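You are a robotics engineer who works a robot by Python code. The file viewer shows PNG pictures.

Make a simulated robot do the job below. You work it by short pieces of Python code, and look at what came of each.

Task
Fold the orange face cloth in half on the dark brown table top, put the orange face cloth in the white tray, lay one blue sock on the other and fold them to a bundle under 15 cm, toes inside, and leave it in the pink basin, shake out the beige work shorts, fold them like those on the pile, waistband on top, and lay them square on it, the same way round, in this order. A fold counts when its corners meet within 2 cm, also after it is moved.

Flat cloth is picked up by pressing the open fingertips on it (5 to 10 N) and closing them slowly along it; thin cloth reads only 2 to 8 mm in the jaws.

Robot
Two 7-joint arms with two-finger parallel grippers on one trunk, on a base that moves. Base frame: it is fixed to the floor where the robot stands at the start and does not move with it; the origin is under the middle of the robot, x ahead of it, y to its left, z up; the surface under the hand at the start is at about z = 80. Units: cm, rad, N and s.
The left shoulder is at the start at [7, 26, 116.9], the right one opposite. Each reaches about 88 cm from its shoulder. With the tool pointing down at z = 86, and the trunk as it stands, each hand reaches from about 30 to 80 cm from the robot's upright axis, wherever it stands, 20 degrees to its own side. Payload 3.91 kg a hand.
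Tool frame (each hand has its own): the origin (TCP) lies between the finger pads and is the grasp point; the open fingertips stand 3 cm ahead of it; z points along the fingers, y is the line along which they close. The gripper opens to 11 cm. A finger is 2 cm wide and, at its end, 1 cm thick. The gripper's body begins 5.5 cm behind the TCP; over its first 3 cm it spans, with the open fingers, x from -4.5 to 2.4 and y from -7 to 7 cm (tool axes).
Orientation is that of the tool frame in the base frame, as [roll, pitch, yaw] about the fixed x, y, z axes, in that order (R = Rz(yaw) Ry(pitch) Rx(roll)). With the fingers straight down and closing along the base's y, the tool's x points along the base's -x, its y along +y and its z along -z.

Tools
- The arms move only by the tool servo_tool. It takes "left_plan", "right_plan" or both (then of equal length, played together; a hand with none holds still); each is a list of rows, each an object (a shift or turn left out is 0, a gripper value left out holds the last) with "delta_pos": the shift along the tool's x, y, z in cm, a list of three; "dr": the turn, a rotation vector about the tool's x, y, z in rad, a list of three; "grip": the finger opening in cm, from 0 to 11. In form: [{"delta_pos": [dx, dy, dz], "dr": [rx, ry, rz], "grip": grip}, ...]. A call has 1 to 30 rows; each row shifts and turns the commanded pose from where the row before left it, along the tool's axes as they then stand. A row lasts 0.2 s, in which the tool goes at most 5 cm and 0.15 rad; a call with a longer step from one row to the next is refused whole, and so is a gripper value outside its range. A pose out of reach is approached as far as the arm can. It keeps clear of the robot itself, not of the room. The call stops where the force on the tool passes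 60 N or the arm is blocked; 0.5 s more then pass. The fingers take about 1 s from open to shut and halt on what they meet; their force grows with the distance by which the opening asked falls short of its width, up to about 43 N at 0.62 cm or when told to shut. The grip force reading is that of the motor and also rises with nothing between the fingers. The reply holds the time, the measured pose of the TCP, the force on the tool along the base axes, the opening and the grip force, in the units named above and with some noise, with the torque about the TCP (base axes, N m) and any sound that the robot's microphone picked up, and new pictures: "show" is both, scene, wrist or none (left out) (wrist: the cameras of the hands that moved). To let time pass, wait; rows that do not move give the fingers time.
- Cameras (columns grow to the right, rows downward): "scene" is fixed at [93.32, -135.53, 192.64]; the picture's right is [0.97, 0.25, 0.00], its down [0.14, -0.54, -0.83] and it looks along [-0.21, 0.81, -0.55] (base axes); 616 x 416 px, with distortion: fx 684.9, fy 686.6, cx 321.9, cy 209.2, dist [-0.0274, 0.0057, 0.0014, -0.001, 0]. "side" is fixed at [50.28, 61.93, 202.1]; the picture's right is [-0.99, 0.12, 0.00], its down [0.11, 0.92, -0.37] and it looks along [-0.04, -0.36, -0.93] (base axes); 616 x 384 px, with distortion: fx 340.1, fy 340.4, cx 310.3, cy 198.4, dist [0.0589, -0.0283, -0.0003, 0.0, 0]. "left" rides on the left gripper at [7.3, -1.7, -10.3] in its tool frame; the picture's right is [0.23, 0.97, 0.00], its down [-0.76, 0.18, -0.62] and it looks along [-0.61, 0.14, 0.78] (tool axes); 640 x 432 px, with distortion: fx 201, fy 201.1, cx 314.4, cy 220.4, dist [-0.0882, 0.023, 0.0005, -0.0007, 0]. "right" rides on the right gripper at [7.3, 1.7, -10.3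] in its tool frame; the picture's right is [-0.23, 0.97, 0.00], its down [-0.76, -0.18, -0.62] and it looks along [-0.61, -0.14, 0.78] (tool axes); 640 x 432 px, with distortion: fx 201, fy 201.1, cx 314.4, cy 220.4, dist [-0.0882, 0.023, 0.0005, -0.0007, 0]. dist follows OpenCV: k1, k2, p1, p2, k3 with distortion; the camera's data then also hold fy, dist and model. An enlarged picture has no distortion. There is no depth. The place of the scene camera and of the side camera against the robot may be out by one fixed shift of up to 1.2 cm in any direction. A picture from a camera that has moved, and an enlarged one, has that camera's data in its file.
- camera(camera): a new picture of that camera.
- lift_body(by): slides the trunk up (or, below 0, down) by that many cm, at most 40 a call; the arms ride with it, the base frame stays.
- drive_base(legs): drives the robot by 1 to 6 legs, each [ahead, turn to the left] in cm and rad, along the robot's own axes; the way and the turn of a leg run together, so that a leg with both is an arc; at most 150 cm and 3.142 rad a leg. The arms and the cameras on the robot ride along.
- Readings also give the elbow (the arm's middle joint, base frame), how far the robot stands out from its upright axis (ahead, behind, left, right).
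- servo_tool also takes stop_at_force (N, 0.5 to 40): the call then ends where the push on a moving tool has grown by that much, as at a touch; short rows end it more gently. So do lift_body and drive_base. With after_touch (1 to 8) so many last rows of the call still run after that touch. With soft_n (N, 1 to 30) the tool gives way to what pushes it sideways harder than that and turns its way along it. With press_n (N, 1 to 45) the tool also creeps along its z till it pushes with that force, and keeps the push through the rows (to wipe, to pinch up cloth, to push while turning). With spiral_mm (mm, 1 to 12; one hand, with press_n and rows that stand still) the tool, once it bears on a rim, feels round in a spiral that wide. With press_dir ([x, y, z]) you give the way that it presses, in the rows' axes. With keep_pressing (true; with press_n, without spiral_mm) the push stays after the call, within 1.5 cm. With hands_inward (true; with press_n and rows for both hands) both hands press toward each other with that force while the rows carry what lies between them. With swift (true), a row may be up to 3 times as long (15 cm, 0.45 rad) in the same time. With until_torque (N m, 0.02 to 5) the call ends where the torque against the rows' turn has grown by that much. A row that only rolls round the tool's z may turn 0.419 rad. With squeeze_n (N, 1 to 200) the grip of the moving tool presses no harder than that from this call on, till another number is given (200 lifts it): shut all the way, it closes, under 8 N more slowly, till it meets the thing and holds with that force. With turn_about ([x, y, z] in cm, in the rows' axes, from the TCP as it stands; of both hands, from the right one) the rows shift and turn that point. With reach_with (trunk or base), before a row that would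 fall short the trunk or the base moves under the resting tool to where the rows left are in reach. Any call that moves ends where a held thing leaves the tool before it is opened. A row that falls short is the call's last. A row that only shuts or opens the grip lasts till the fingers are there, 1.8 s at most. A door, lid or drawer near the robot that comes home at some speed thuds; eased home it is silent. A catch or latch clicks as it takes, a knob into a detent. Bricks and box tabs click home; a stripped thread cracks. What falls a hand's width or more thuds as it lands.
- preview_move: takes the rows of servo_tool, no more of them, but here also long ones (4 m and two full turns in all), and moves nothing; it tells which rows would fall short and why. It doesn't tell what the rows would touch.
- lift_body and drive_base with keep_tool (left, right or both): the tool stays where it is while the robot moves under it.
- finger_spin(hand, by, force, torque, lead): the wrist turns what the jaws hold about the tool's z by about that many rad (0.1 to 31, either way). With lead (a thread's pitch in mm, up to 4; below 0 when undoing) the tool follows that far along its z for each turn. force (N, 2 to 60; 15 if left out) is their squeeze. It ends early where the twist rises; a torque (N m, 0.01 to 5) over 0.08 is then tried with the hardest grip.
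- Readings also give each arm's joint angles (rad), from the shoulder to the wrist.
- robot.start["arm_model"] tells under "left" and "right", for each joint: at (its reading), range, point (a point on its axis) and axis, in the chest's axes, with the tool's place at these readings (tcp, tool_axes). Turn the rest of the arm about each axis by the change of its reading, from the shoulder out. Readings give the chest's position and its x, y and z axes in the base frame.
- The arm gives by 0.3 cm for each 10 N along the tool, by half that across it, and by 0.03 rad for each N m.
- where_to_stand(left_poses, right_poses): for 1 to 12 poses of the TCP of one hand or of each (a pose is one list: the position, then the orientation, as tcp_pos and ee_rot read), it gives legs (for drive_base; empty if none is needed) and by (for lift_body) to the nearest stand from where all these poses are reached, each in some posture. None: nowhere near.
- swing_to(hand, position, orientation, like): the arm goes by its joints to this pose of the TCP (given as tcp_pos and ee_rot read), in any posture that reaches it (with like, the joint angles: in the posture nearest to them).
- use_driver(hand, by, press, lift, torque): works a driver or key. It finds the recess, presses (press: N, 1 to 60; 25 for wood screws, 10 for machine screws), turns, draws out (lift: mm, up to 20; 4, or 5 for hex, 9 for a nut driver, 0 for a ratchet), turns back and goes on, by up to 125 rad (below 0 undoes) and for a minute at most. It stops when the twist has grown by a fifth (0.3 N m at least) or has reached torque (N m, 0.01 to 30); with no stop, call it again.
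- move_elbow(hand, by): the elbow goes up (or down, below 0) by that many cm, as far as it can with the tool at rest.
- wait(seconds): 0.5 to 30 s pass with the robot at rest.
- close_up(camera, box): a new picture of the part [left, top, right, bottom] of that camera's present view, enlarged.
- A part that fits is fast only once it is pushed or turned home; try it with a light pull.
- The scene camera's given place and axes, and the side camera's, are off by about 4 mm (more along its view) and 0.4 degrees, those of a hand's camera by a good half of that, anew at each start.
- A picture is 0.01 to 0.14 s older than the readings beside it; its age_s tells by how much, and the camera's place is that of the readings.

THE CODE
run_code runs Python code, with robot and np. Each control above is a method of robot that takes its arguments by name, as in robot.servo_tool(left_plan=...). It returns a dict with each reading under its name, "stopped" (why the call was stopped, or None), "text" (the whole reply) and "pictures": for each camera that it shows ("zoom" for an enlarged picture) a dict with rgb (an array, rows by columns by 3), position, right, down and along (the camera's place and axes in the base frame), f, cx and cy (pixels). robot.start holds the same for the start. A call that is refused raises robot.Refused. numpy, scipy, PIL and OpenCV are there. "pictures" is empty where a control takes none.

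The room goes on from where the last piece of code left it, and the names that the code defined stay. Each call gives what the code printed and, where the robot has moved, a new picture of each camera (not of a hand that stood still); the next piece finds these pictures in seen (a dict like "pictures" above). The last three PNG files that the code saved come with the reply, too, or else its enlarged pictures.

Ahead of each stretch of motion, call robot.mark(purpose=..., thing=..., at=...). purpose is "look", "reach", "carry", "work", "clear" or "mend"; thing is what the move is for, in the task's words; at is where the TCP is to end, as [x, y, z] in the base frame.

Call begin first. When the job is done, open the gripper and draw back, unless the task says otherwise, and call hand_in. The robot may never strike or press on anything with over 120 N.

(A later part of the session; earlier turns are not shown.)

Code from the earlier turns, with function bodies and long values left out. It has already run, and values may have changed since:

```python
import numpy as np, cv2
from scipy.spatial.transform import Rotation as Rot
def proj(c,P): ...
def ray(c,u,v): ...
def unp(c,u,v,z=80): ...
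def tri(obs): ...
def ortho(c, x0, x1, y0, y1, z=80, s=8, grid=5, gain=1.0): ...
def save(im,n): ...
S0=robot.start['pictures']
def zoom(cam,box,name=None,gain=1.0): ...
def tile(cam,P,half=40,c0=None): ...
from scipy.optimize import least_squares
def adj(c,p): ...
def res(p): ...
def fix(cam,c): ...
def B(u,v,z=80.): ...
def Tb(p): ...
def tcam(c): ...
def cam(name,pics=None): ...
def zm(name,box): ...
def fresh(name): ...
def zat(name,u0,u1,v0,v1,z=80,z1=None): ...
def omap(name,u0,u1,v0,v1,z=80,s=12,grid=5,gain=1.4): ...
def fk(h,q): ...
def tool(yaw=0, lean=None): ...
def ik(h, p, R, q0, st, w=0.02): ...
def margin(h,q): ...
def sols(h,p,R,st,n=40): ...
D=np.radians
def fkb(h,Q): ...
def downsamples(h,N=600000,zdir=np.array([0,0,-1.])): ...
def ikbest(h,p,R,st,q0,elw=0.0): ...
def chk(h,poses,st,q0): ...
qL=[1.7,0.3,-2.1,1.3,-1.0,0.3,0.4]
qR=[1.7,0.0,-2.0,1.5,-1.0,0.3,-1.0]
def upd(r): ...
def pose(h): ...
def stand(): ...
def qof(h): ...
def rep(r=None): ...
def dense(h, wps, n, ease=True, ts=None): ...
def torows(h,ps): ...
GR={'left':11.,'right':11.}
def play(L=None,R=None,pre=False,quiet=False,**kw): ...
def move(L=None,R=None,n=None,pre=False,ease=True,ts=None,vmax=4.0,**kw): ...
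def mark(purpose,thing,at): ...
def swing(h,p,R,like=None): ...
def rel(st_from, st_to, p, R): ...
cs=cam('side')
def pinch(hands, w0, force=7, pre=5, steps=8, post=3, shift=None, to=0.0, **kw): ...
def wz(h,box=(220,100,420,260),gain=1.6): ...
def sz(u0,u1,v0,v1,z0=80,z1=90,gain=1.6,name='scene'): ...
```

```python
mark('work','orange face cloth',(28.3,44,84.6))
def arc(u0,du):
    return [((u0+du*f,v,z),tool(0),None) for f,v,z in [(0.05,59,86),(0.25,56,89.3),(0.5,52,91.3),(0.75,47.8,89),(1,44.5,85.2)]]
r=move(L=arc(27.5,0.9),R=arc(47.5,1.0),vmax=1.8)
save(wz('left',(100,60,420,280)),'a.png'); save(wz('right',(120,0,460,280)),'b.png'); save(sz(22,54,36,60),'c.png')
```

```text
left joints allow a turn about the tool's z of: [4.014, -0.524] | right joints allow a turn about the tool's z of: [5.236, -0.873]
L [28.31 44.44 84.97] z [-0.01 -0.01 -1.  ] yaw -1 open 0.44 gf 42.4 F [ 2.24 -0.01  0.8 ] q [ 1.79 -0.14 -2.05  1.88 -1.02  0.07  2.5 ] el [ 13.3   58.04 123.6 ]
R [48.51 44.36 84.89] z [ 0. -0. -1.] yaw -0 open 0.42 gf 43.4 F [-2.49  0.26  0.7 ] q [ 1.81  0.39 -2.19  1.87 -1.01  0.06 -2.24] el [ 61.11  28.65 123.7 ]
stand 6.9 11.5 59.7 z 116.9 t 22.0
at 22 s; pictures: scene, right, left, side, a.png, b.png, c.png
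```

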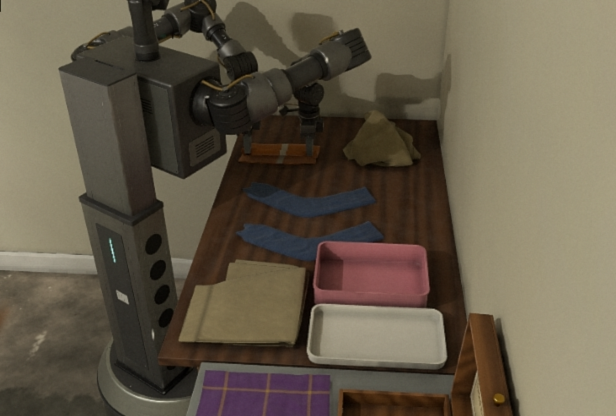

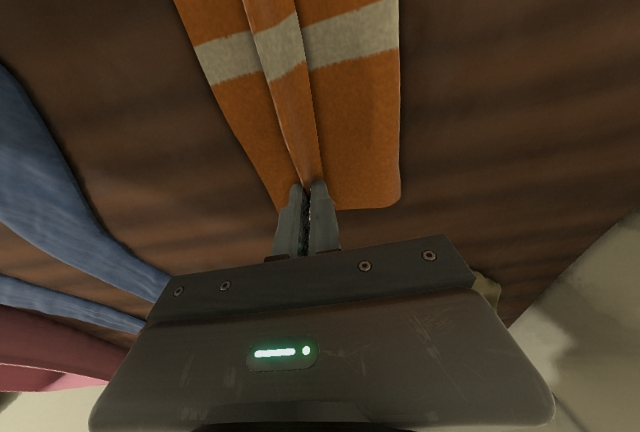

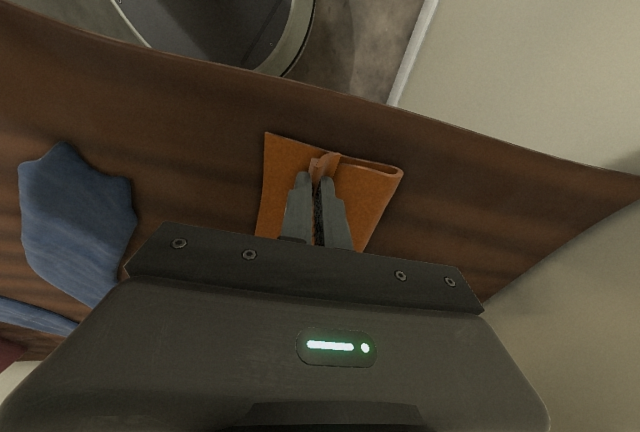

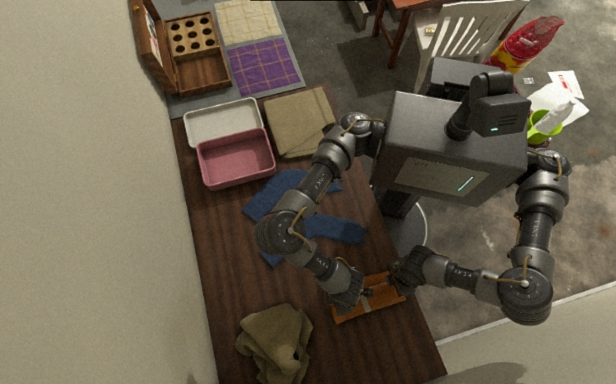

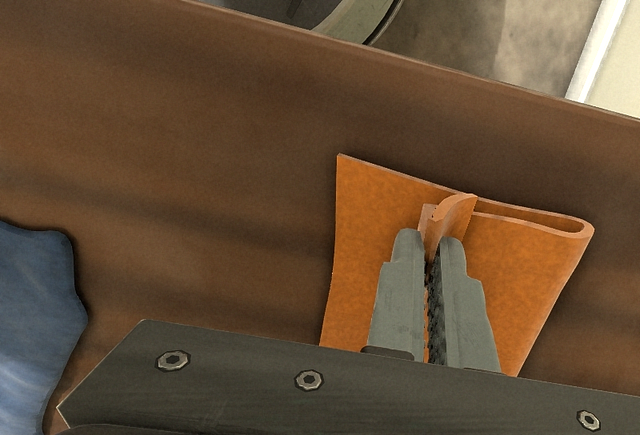

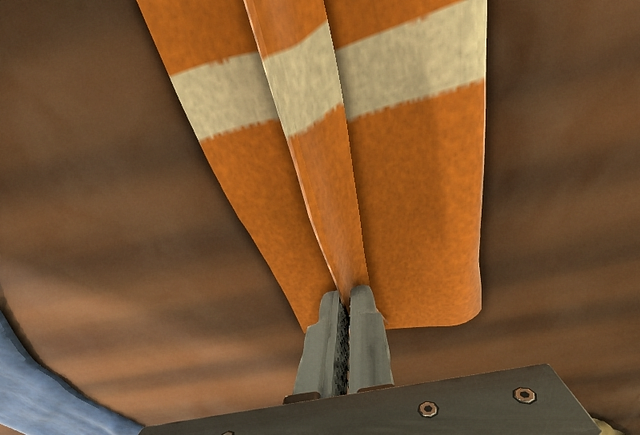

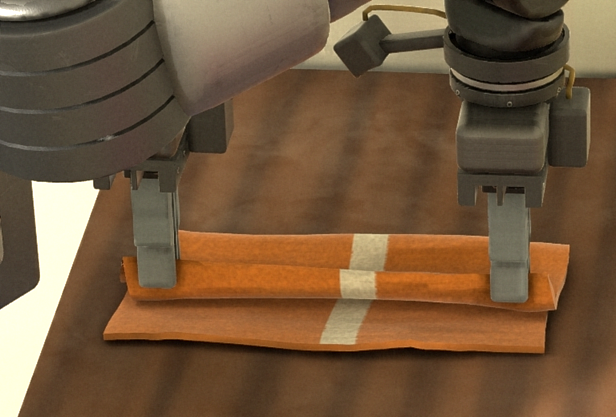

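```python
save(np.hstack([omap('left',22,42,35,56,z=80.3,s=24,grid=1),omap('right',36,56,35,56,z=80.3,s=24,grid=1)]),'a.png')
save(np.hstack([omap('left',22,42,35,56,z=80.9,s=24,grid=1),omap('right',36,56,35,56,z=80.9,s=24,grid=1)]),'b.png')
```

```text
at 22 s; pictures: a.png, b.png
```

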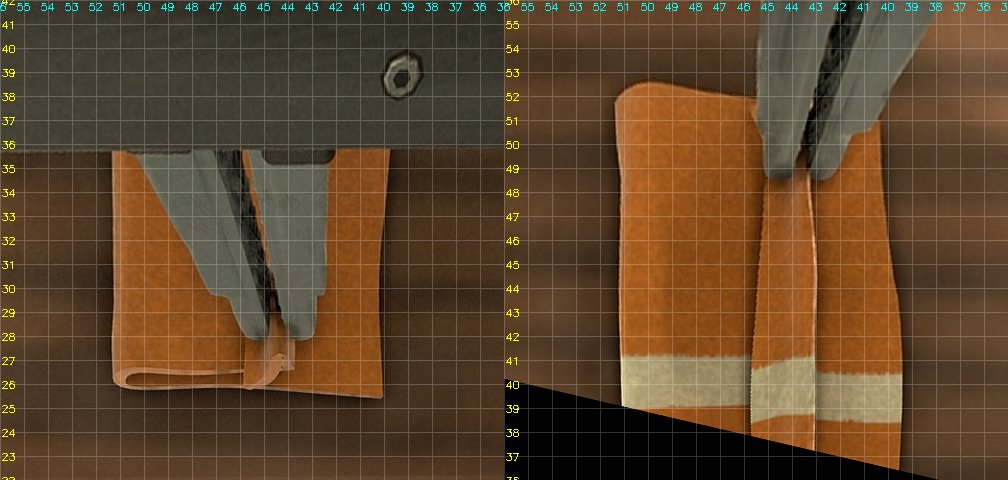

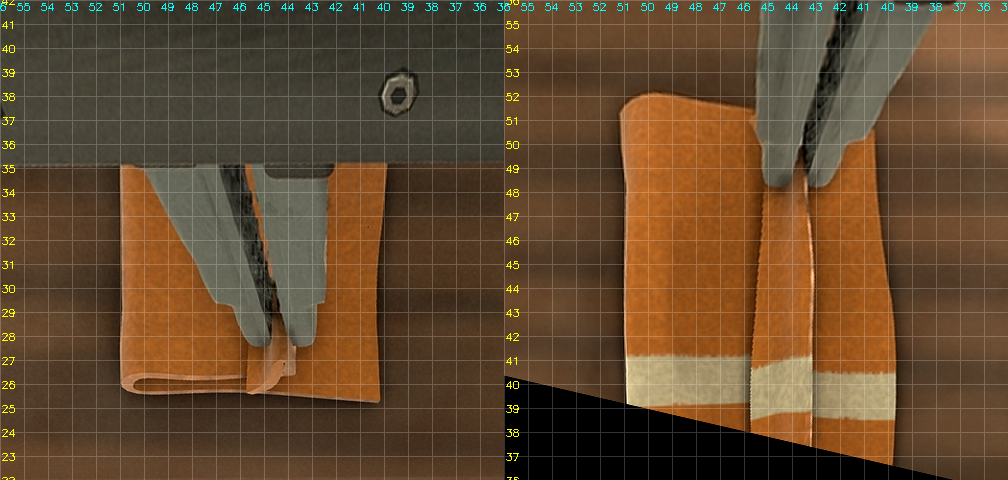

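```python
zl=zm('left',(290,135,370,189)); save(np.clip(zl['rgb']*1.8,0,255).astype(np.uint8),'a.png')
zs=zat('scene',24,34,39,52,80,85); save(np.clip(zs['rgb']*2,0,255).astype(np.uint8),'b.png')
# side view of the near edge: resample the left picture on the upright plane u=25.8
def plane_u(c,u,v0,v1,z0,z1,s=50):
    V,Z=np.meshgrid(np.arange(v1,v0,-1/s),np.arange(z1,z0,-1/s)); uv=proj(c,np.stack([np.full_like(V,u),V,Z],-1)).astype(np.float32)
    return cv2.remap(np.ascontiguousarray(c['rgb']),uv[...,0],uv[...,1],cv2.INTER_CUBIC)
save(omap('side',22,56,35,56,z=81,s=18,grid=1),'c.png')
```

```text
at 22 s; pictures: a.png, b.png, c.png
```

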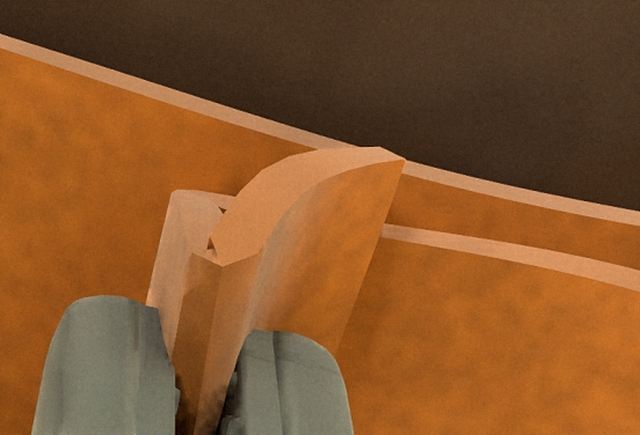

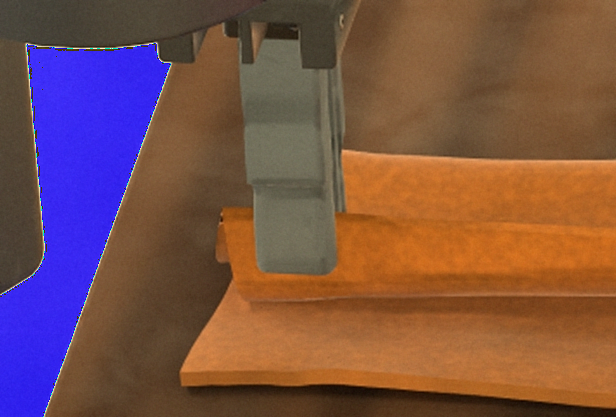

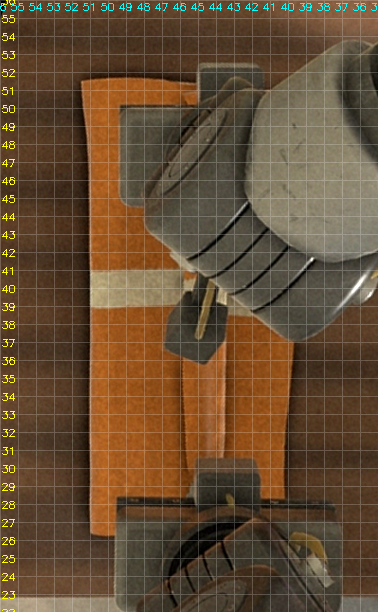

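```python
mark('work','orange face cloth',(28.3,46.3,84.7))
def back(u): return [((u,46.0,87.2),tool(0),None),((u,47.9,88.3),None,None),((u,47.2,86.3),None,None),((u,46.4,84.8),None,None)]
r=move(L=back(28.2),R=back(48.15),vmax=1.2)
save(np.hstack([omap('left',22,42,35,56,z=80.6,s=24,grid=1),omap('right',36,56,35,56,z=80.6,s=24,grid=1)]),'a.png')
save(sz(22,54,36,60),'c.png')
```

```text
left joints allow a turn about the tool's z of: [4.189, -0.524] | right joints allow a turn about the tool's z of: [5.411, -0.873]
L [28.26 46.36 84.81] z [-0.  0. -1.] yaw -0 open 0.44 gf 42.7 F [0.41 0.02 0.4 ] q [ 1.79 -0.12 -2.07  1.85 -1.01  0.08  2.46] el [ 12.53  58.8  123.6 ]
R [48.19 46.52 84.84] z [ 0. -0. -1.] yaw -0 open 0.42 gf 43.3 F [-0.51 -0.01  1.6 ] q [ 1.8   0.35 -2.17  1.79 -1.02  0.1  -2.27] el [ 60.04  29.97 123.4 ]
stand 6.9 11.5 59.7 z 116.9 t 24.8
at 25 s; pictures: scene, right, left, side, a.png, c.png
```

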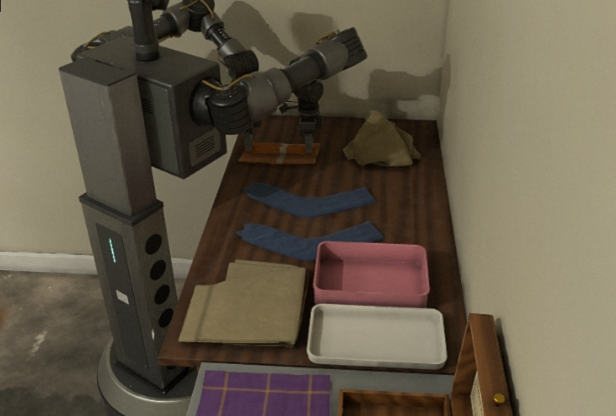

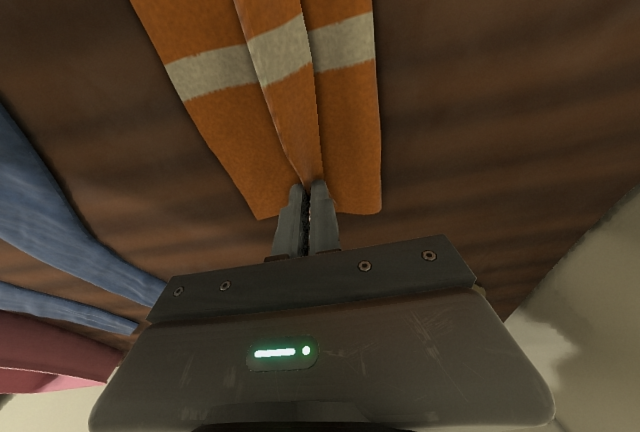

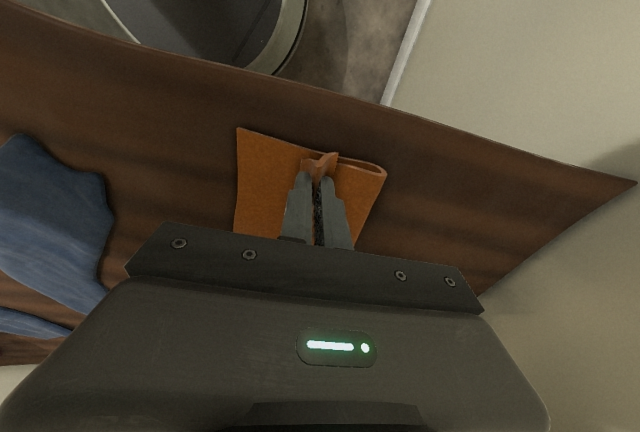

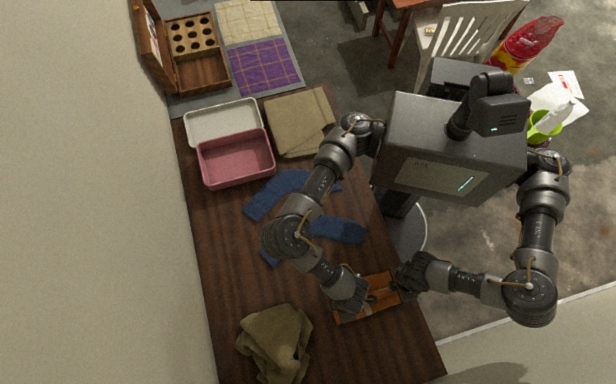

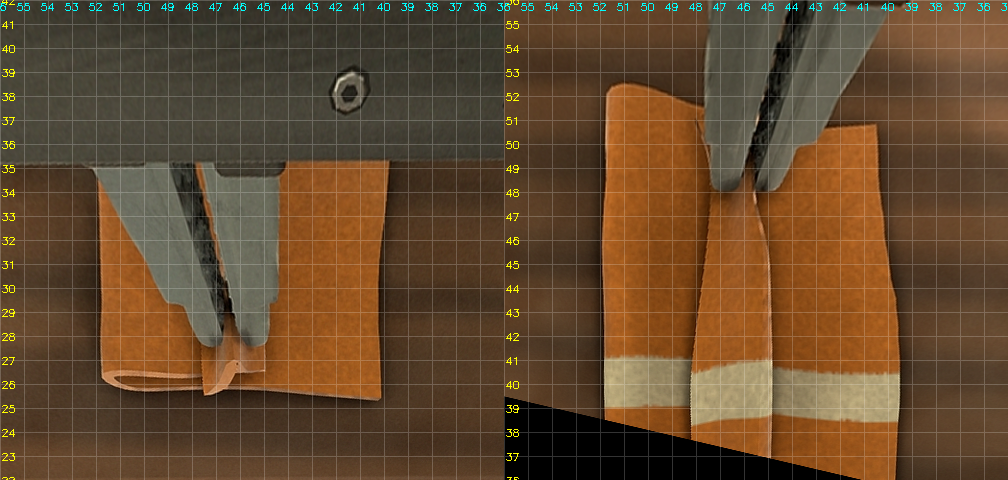

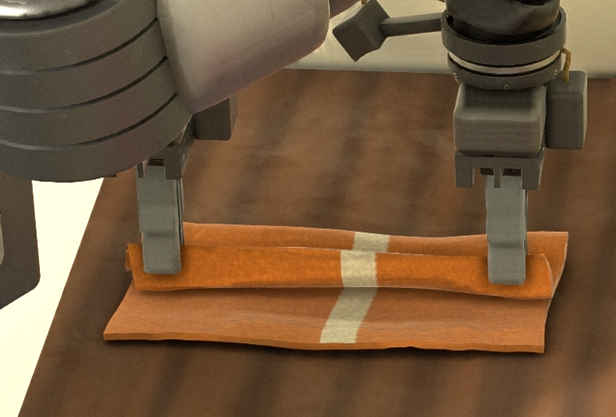

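```python
mark('clear','orange face cloth',(28.5,41,89))
def relz(u): return [((u,45.6,84.9),tool(0),2.0),((u,44.4,84.9),None,4.5),((u,40.5,85.0),None,None),((u,40.0,89),None,None)]
r=move(L=relz(28.3),R=relz(48.2),n=16,ts=[3,6,11,15],ease=False)
save(np.hstack([omap('left',22,42,35,56,z=80.5,s=24,grid=1),omap('right',36,56,35,56,z=80.5,s=24,grid=1)]),'a.png')
save(sz(22,54,36,60),'c.png')
```

```text
left joints allow a turn about the tool's z of: [4.363, -0.349] | right joints allow a turn about the tool's z of: [5.061, -0.873]
L [28.29 40.05 88.99] z [-0.  0. -1.] yaw 0 open 4.49 gf 0.0 F [-0.02 -0.1  -0.1 ] q [ 1.87 -0.2  -1.94  1.98 -1.07  0.11  2.68] el [ 14.63  55.86 126.5 ]
R [48.25 39.96 88.92] z [-0. -0. -1.] yaw 0 open 4.52 gf 0.0 F [-0.18  0.14 -0.2 ] q [ 1.91  0.48 -2.17  2.08 -1.05  0.07 -2.15] el [ 62.82  25.28 126.9 ]
stand 6.9 11.5 59.7 z 116.9 t 28.6
at 29 s; pictures: scene, right, left, side, a.png, c.png
```

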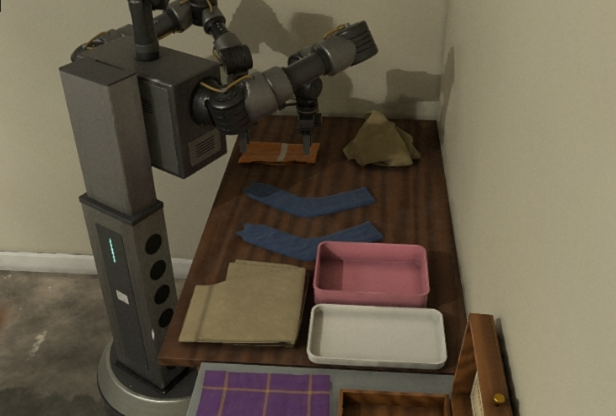

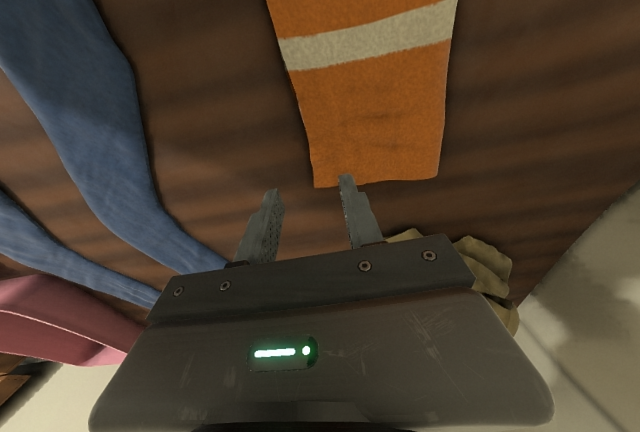

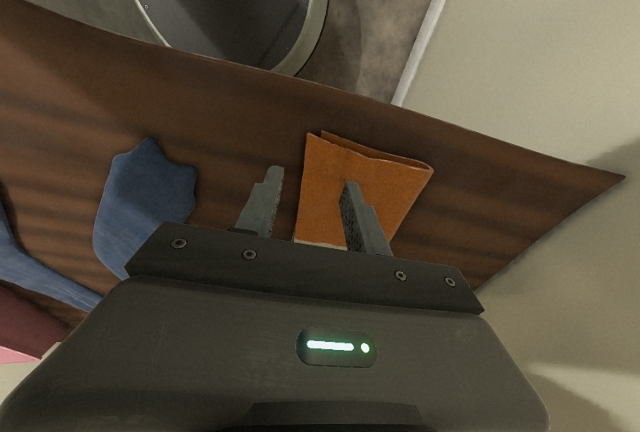

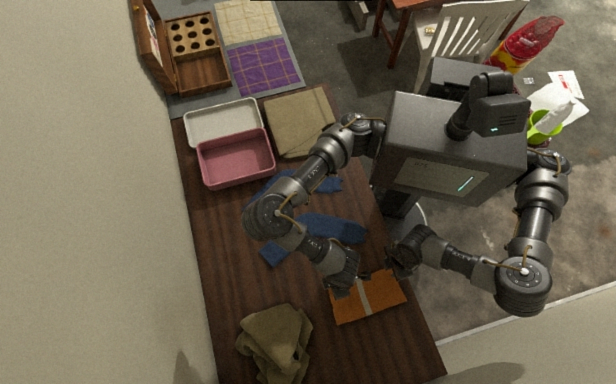

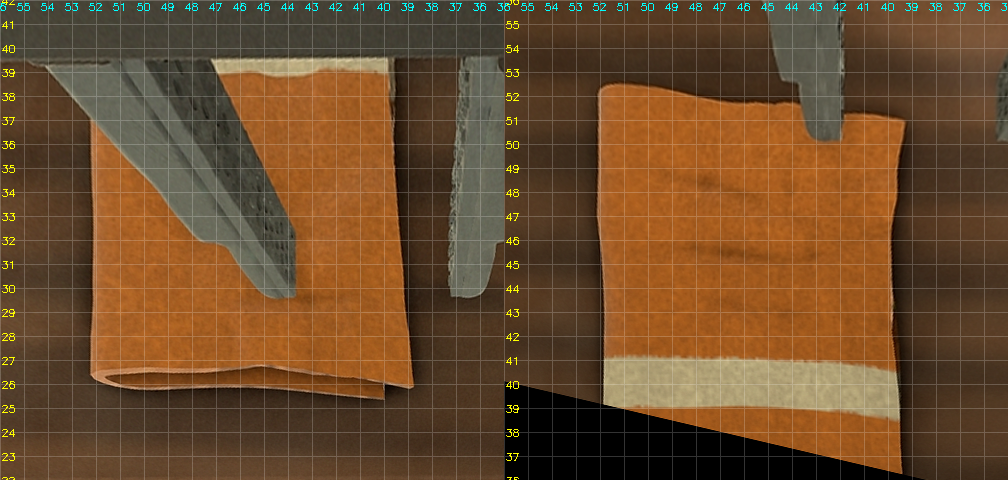

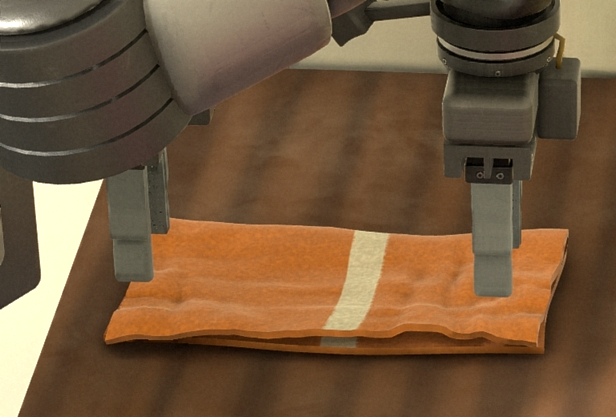

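```python
def rcam(c,st):
    Rz=Rot.from_euler('z',-st[2]).as_matrix(); c=dict(c)
    c['position']=Rz@(c['position']-[st[0],st[1],0])
    for k in ['right','down','along']: c[k]=Rz@c[k]
    return c
c0=rcam(cam('scene',S0),(0.2,0,D(-10.5))); c1=rcam(cam('scene'),stand())
save(np.hstack([cv2.resize(np.clip(S0['scene']['rgb'][40:416,0:240]*1.8,0,255).astype(np.uint8),None,fx=2.4,fy=2.4),cv2.resize(np.clip(seen['scene']['rgb'][40:416,0:240]*1.8,0,255).astype(np.uint8),None,fx=2.4,fy=2.4)]),'a.png')
```

```text
at 29 s; pictures: a.png
```

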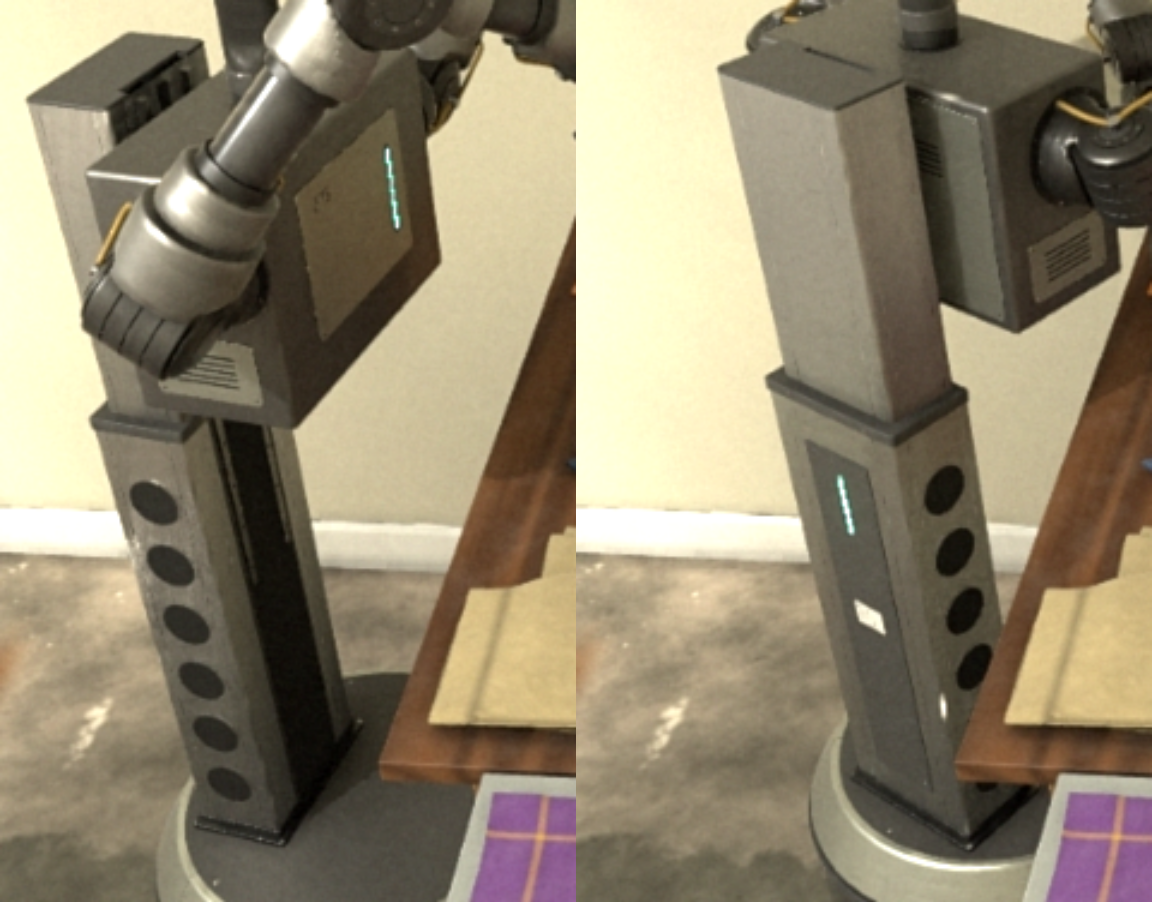

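```python
def pp(x,y): return ((x%576)/2.4,y/2.4+40)
for nm,a,b in [('collar back right',(92,420),(895,435)),('collar front right',(186,432),(967,392)),('chest bottom front right',(297,428),(1119,268)),('foot back right',(196,824),(970,849))]:
    print(nm,tri([(c0,*pp(*a)),(c1,*pp(*b))]))
def arcend(st,legs):
    u,v,a=st[:3]; tr=[(u,v,a)]
    for d,t in legs:
        for k in range(20):
            u+=d/20*np.cos(a+t/40); v+=d/20*np.sin(a+t/40); a+=t/20; tr.append((u,v,a))
    return np.array(tr)
def twoarc(st,goal,x0):
    def f(x):
        e=arcend(st,[x[:2],x[2:]])[-1]
        return np.r_[e[:2]-goal[:2],40*(e[2]-goal[2]),0.003*x[0],0.003*x[2],0.05*x[1],0.05*x[3]]
    o=least_squares(f,x0); return [list(map(float,o.x[:2])),list(map(float,o.x[2:]))]
for stB in [(18,-9,D(-30),116.9),(19,-12,D(-26),116.9)]:
    print(stB, twoarc(stand(),np.array(stB[:3]),[-12,-1.0,20,-0.6]))
    chk('left',[((80.8,-36,100),tool(D(180),(0.15,0))),((80.8,-40,92),tool(D(180),(0.1,0))),((80.8,-34.5,84.5),tool(D(180)))],stB,qL)
    chk('right',[((61.2,-36,100),tool(D(180),(0.15,0))),((61.2,-40,92),tool(D(180),(0.1,0))),((61.2,-34.5,84.5),tool(D(180)))],stB,qR)
```

```text
collar back right (array([-16.72, -10.56,  90.09]), [np.float64(0.06803650078398855), np.float64(0.06803650078397784)])
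collar front right (array([-5.66, -9.94, 89.63]), [np.float64(0.3747256608257691), np.float64(0.374725660825788)])
chest bottom front right (array([ 13.31, -17.25,  98.76]), [np.float64(0.07091253644170449), np.float64(0.07091253644170302)])
foot back right (array([-17.98, -11.21,  25.75]), [np.float64(0.14013033327797667), np.float64(0.14013033327798724)])
(18, -9, np.float64(-0.5235987755982988), 116.9) [[-20.992447384565885, -1.4246474935266726], [32.68192562335545, -0.14095208908277296]]
left [ 80.8 -36.  100. ] err 0.00 m 0.24 [ 1.93 -0.16 -2.3   0.83 -1.19  0.64 -0.03] [ 63.47 -14.87 128.05]
left [ 80.8 -40.   92. ] err 0.44 m 0.02 [ 1.71 -0.33 -2.55  0.47 -1.06  0.84 -0.04] [ 60.49 -19.77 119.08]
left [ 80.8 -34.5  84.5] err 0.00 m 0.24 [ 1.6  -0.16 -2.3   0.59 -1.13  0.61 -0.17] [ 64.84 -15.84 116.07]
right [ 61.2 -36.  100. ] err 0.00 m 0.45 [ 2.11  0.05 -2.04  1.77 -0.98  0.3  -0.36] [ 40.38 -50.8  135.11]
right [ 61.2 -40.   92. ] err 0.00 m 0.46 [ 1.92  0.09 -2.09  1.69 -1.    0.2  -0.5 ] [ 41.93 -53.81 128.5 ]
right [ 61.2 -34.5  84.5] err 0.00 m 0.34 [ 1.74 -0.07 -2.08  1.54 -1.05  0.19 -0.49] [ 45.91 -49.21 121.82]
(19, -12, np.float64(-0.4537856055185257), 116.9) [[-22.485563967121163, -1.707156377675503], [37.399802276886284, 0.21136703316910668]]
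left [ 80.8 -36.  100. ] err 0.00 m 0.24 [ 1.96 -0.16 -2.26  0.94 -1.16  0.59  0.01] [ 64.36 -14.6  129.19]
left [ 80.8 -40.   92. ] err 0.02 m 0.05 [ 1.74 -0.35 -2.48  0.56 -1.07  0.79 -0.04] [ 61.42 -20.3  120.29]
left [ 80.8 -34.5  84.5] err 0.00 m 0.25 [ 1.63 -0.15 -2.24  0.72 -1.13  0.53 -0.14] [ 66.4  -15.32 117.19]
right [ 61.2 -36.  100. ] err 0.00 m 0.48 [ 2.14  0.07 -2.03  1.89 -0.97  0.27 -0.21] [ 43.29 -52.9  136.06]
right [ 61.2 -40.   92. ] err 0.00 m 0.47 [ 1.94  0.13 -2.09  1.83 -1.    0.15 -0.35] [ 45.06 -56.23 129.27]
right [ 61.2 -34.5  84.5] err 0.00 m 0.37 [ 1.76 -0.03 -2.08  1.67 -1.04  0.14 -0.34] [ 49.12 -51.42 122.43]
at 29 s; pictures: none, as the robot has not moved
```

```python
def pinch(hands,w0,force=7,pre=5,steps=9,post=3,shift=None,to=0.0,**kw):
    a={}
    for h in hands:
        p,R=pose(h); s=np.zeros(3) if shift is None else R.T@np.array(shift[h],float)
        rows=[{'delta_pos':[0,0,0]} for _ in range(pre)]
        for k in range(steps): rows.append({'delta_pos':[float(x) for x in (s/(steps-1) if k else 0*s)],'grip':float(w0+(to-w0)*(k+1)/steps)})
        rows+=[{'delta_pos':[0,0,0]} for _ in range(post)]
        a[h+'_plan']=rows; GR[h]=to
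    r=upd(robot.servo_tool(**a,press_n=force,**kw)); rep(r); return r
def sz(u0,u1,v0,v1,z0=80,z1=90,gain=1.6,name='scene'):
    z=zat(name,u0,u1,v0,v1,z0,z1); return np.clip(z['rgb']*float(gain),0,255).astype(np.uint8)
mark('reach','orange face cloth',(31.1,43.1,83.6))
r=move(L=[((30.8,42.8,86.5),tool(0),None),((31.1,43.1,84.3),None,None)],R=[((48.3,43.1,86.5),tool(0),None),((48.3,43.4,84.3),None,None)],vmax=2,quiet=True)
r=pinch(['left','right'],4.5,shift={'left':(0,1.7,0),'right':(0,1.7,0)})
save(wz('left',(240,90,420,220)),'a.png'); save(wz('right'),'b.png'); save(sz(22,54,36,56),'c.png')
```

```text
left_mean force: [0.81, -2.44, 7.17] | right_mean force: [0.17, -2.12, 7.12] | left joints allow a turn about the tool's z of: [2.967, -0.698] | right joints allow a turn about the tool's z of: [5.236, -0.873]
L [31.05 44.58 83.75] z [ 0.01 -0.   -1.  ] yaw 0 open 0.61 gf 14.9 F [ 0.2  -2.17  6.1 ] q [ 1.76 -0.19 -2.07  1.76 -1.01  0.08  2.46] el [ 14.65  57.08 122.3 ]
R [48.2  44.94 83.71] z [ 0.  0. -1.] yaw -0 open 0.45 gf 42.6 F [ 0.12 -2.06  7.4 ] q [ 1.78  0.38 -2.18  1.84 -1.01  0.05 -2.25] el [ 60.73  29.33 122.6 ]
stand 6.9 11.5 59.7 z 116.9 t 34.4
at 34 s; pictures: scene, right, left, side, a.png, b.png, c.png
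```

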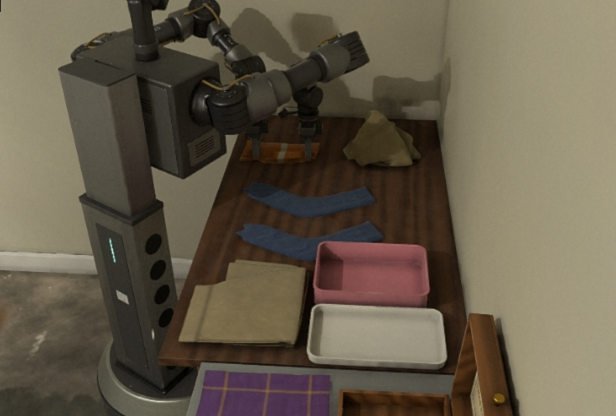

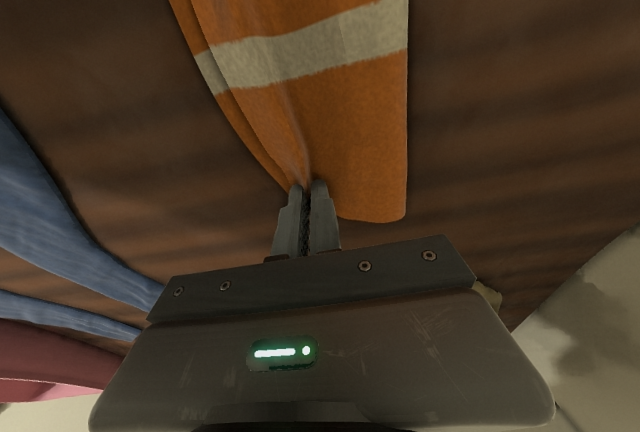

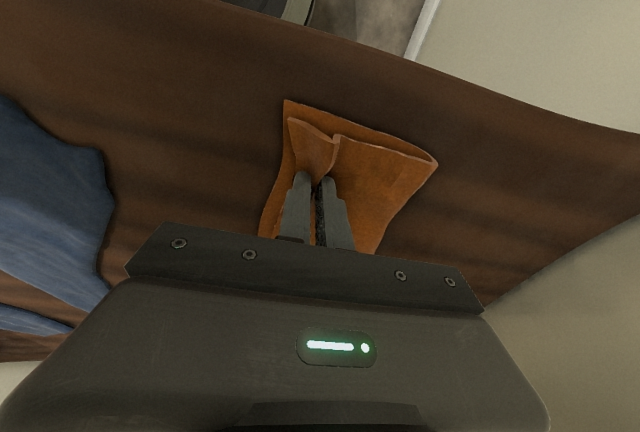

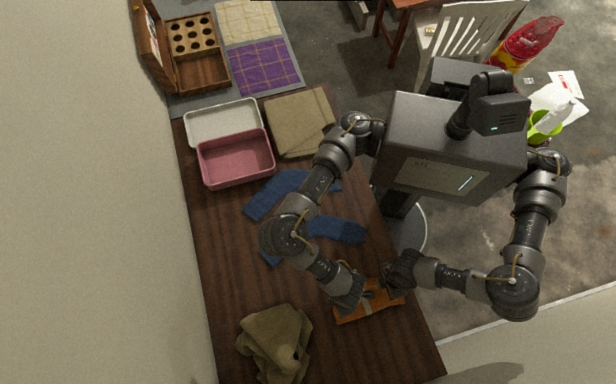

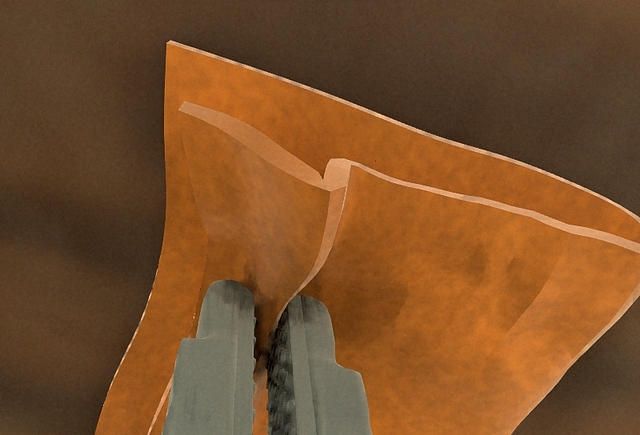

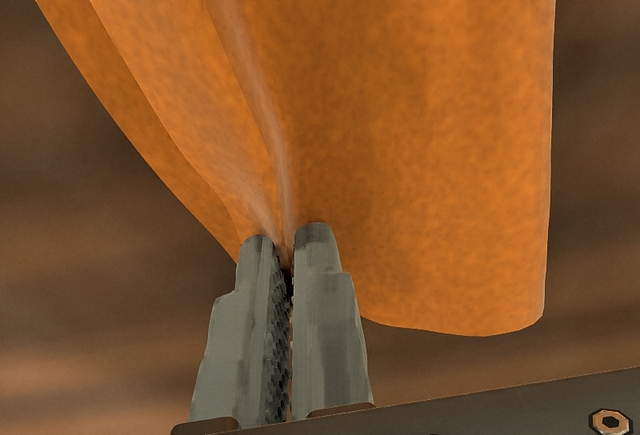

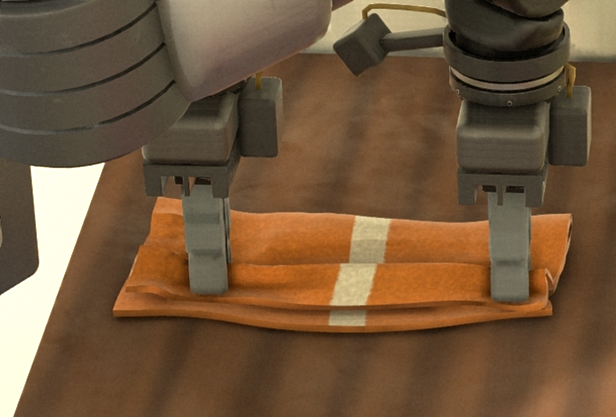

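```python
save(np.hstack([omap('left',22,42,35,56,z=80.3,s=24,grid=1),omap('right',36,56,35,56,z=80.3,s=24,grid=1)]),'a.png')
save(sz(23,36,39,54,80,84,gain=1.9),'b.png'); save(sz(43,55,39,54,80,84,gain=1.9),'c.png')
r=robot.camera(camera='left'); print(r['text'])
```

```text
taken
at 34 s; pictures: a.png, b.png, c.png
```

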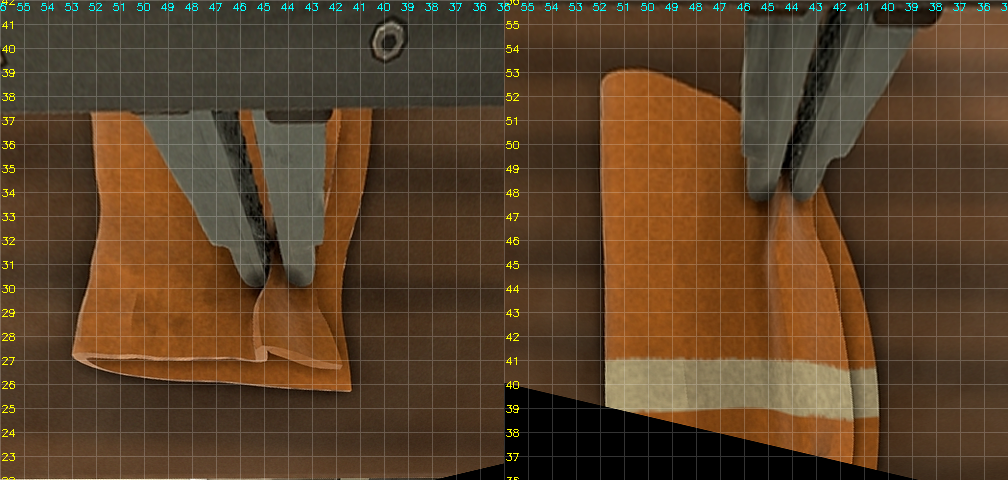

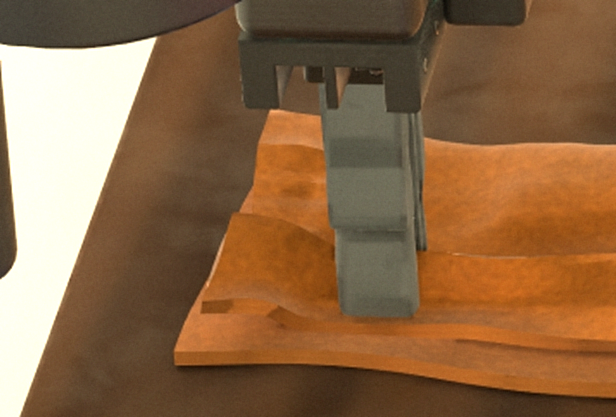

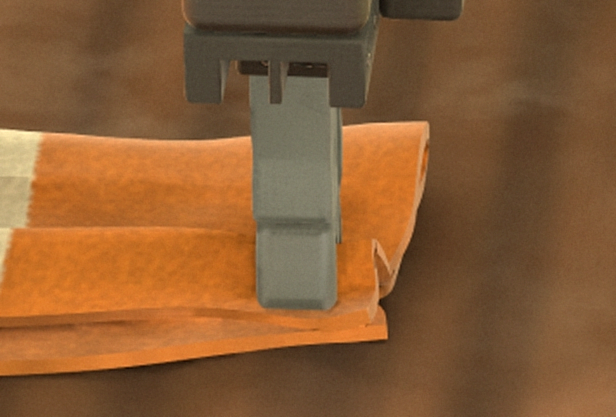

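```python
mark('carry','orange face cloth',(31.1,45.5,87))
r=move(L=[((31.15,45.5,87),tool(0),None)],R=[((48.15,45.8,87),tool(0),None)],vmax=1.0)
save(wz('left',(240,90,420,220)),'a.png'); save(wz('right'),'b.png'); save(sz(22,54,36,56),'c.png')
```

```text
left joints allow a turn about the tool's z of: [3.316, -0.524] | right joints allow a turn about the tool's z of: [5.236, -0.873]
L [31.14 45.68 86.7 ] z [ 0. -0. -1.] yaw 0 open 0.43 gf 42.9 F [ 0.28 -0.15 -0.4 ] q [ 1.81 -0.16 -2.02  1.77 -1.04  0.14  2.45] el [ 13.78  57.34 124.5 ]
R [48.21 45.96 86.73] z [ 0.  0. -1.] yaw -0 open 0.44 gf 42.5 F [-0.15 -0.28 -0.3 ] q [ 1.83  0.37 -2.15  1.83 -1.04  0.11 -2.25] el [ 60.4   29.19 124.7 ]
stand 6.9 11.5 59.7 z 116.9 t 36.1
at 36 s; pictures: scene, right, left, side, a.png, b.png, c.png
```

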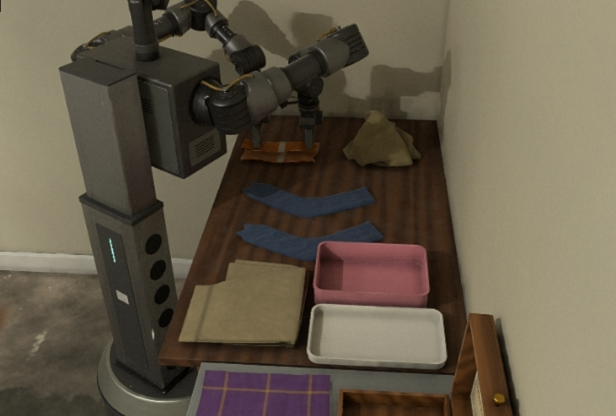

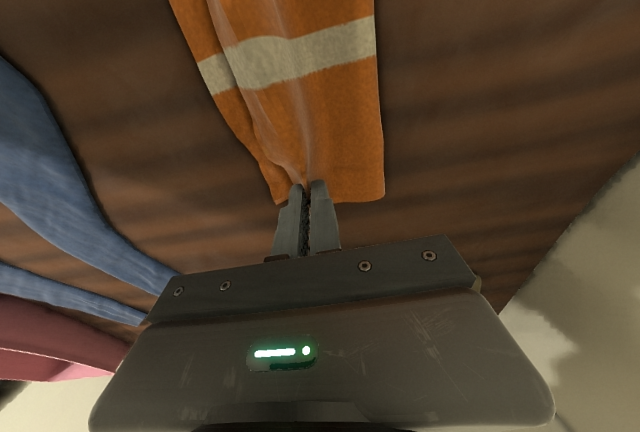

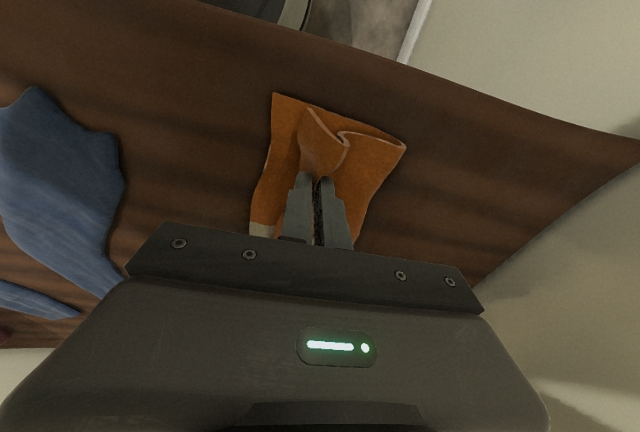

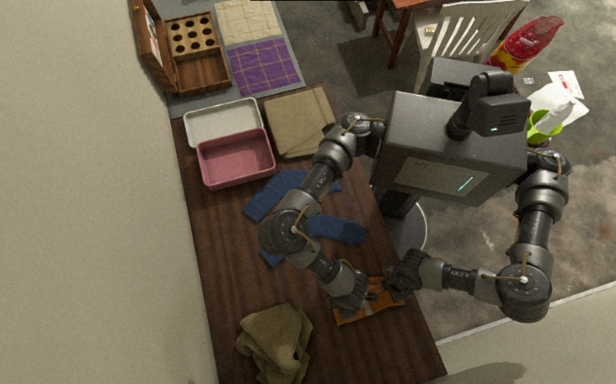

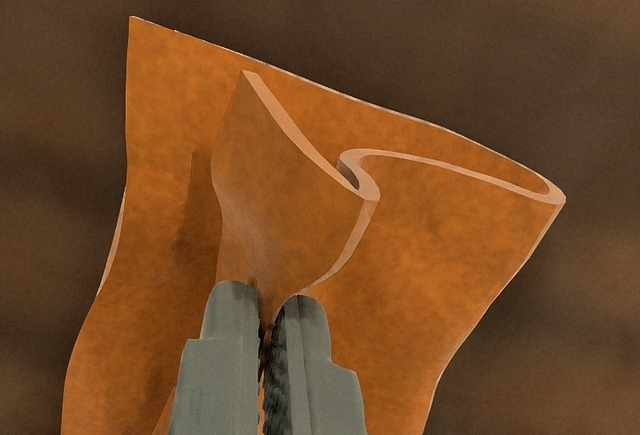

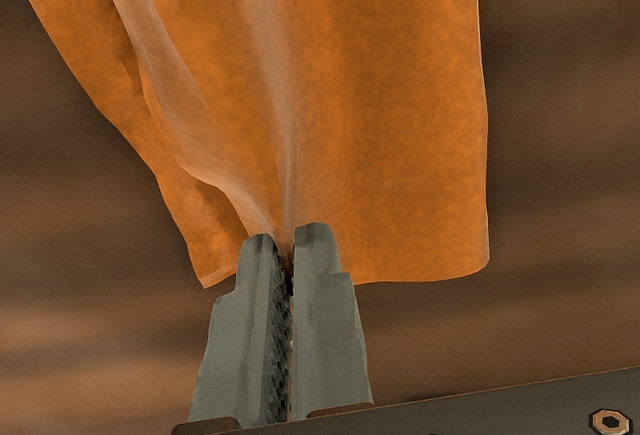

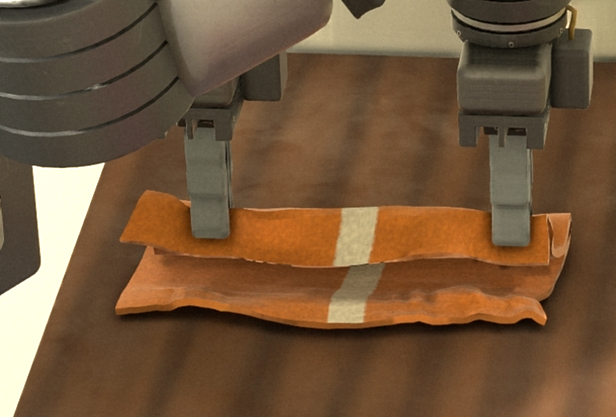

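```python
save(np.hstack([omap('left',22,42,35,56,z=80.3,s=24,grid=1),omap('right',36,56,35,56,z=80.3,s=24,grid=1)]),'a.png')
save(np.hstack([omap('scene',22,56,35,56,z=80.3,s=18,grid=1),omap('side',22,56,35,56,z=80.3,s=18,grid=1)]),'b.png')
save(sz(40,55,39,54,80,86,gain=1.9),'c.png')
```

```text
at 36 s; pictures: a.png, b.png, c.png
```

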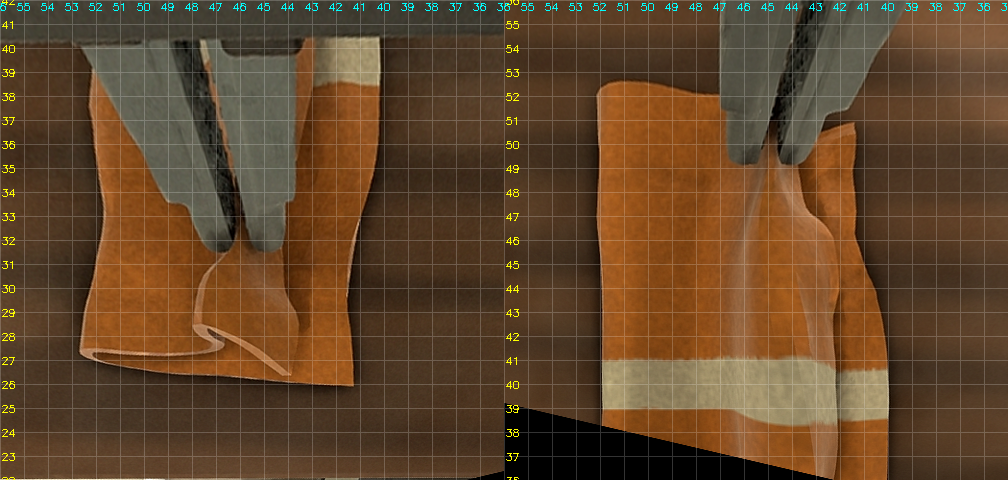

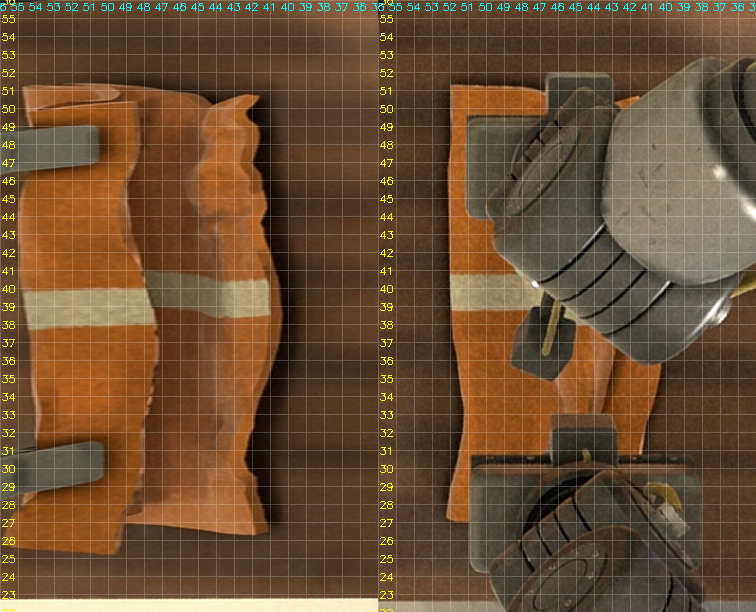

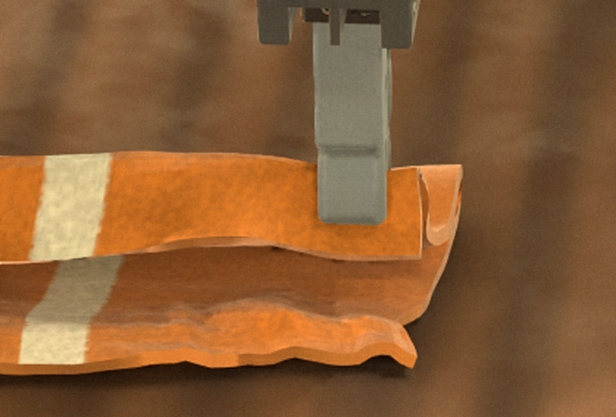

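```python
mark('mend','orange face cloth',(31.1,43,83.8))
r=move(L=[((31.1,44.7,84.0),tool(0),None)],R=[((48.25,45.0,84.0),tool(0),None)],vmax=1.2,quiet=True)
a={}
for h in ('left','right'):
    p,R=pose(h); s=R.T@np.array([0,-2.0,0])
    a[h+'_plan']=[{'delta_pos':[0,0,0]}]*3+[{'delta_pos':[float(x) for x in (s/8 if k else 0*s)],'grip':0.5+4.6*(k+1)/9} for k in range(9)]+[{'delta_pos':[0,0,0]}]*2; GR[h]=5.1
r=upd(robot.servo_tool(**a,press_n=4)); rep(r)
r=move(L=[((31.1,43.2,87),tool(0),None),((31.1,50,89.5),tool(0,(0,-0.15)),None)],R=[((48.25,43.4,87),tool(0),None),((48.25,50,89.5),tool(0,(0,-0.15)),None)],vmax=2.5)
save(np.hstack([omap('left',22,42,35,56,z=80.5,s=24,grid=1),omap('right',36,56,35,56,z=80.5,s=24,grid=1)]),'a.png')
save(sz(22,54,36,56),'c.png')
```

```text
left_mean force: [-0.09, 1.14, 3.09] | right_mean force: [-0.26, 1.21, 3.33] | left joints allow a turn about the tool's z of: [2.793, -0.524] | right joints allow a turn about the tool's z of: [5.236, -0.873]
L [31.11 42.8  83.73] z [-0.    0.01 -1.  ] yaw -0 open 5.08 gf 0.0 F [0.32 1.16 3.1 ] q [ 1.75 -0.23 -2.04  1.77 -1.05  0.07  2.5 ] el [ 15.68  56.07 121.9 ]
R [48.23 42.96 83.72] z [-0.  0. -1.] yaw 0 open 5.1 gf 0.3 F [-0.15  1.35  3.3 ] q [ 1.78  0.42 -2.17  1.91 -1.02  0.02 -2.24] el [ 61.83  28.11 122.5 ]
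stand 6.9 11.5 59.7 z 116.9 t 41.2
left joints allow a turn about the tool's z of: [5.411, -0.873] | right joints allow a turn about the tool's z of: [5.411, -0.698]
L [31.1  49.96 89.32] z [-0.   -0.16 -0.99] yaw -0 open 5.1 gf 0.1 F [-0.06 -0.29 -0.1 ] q [ 1.82 -0.02 -2.    1.67 -1.02  0.33  2.24] el [  9.82  60.63 125.  ]
R [48.21 50.03 89.42] z [ 0.   -0.15 -0.99] yaw 0 open 5.1 gf 0.2 F [-0.21 -0.06  0.1 ] q [ 1.86  0.21 -2.16  1.53 -1.16  0.4  -2.39] el [ 55.76  33.21 125.8 ]
stand 6.9 11.5 59.7 z 116.8 t 43.1
at 43 s; pictures: scene, right, left, side, a.png, c.png
```

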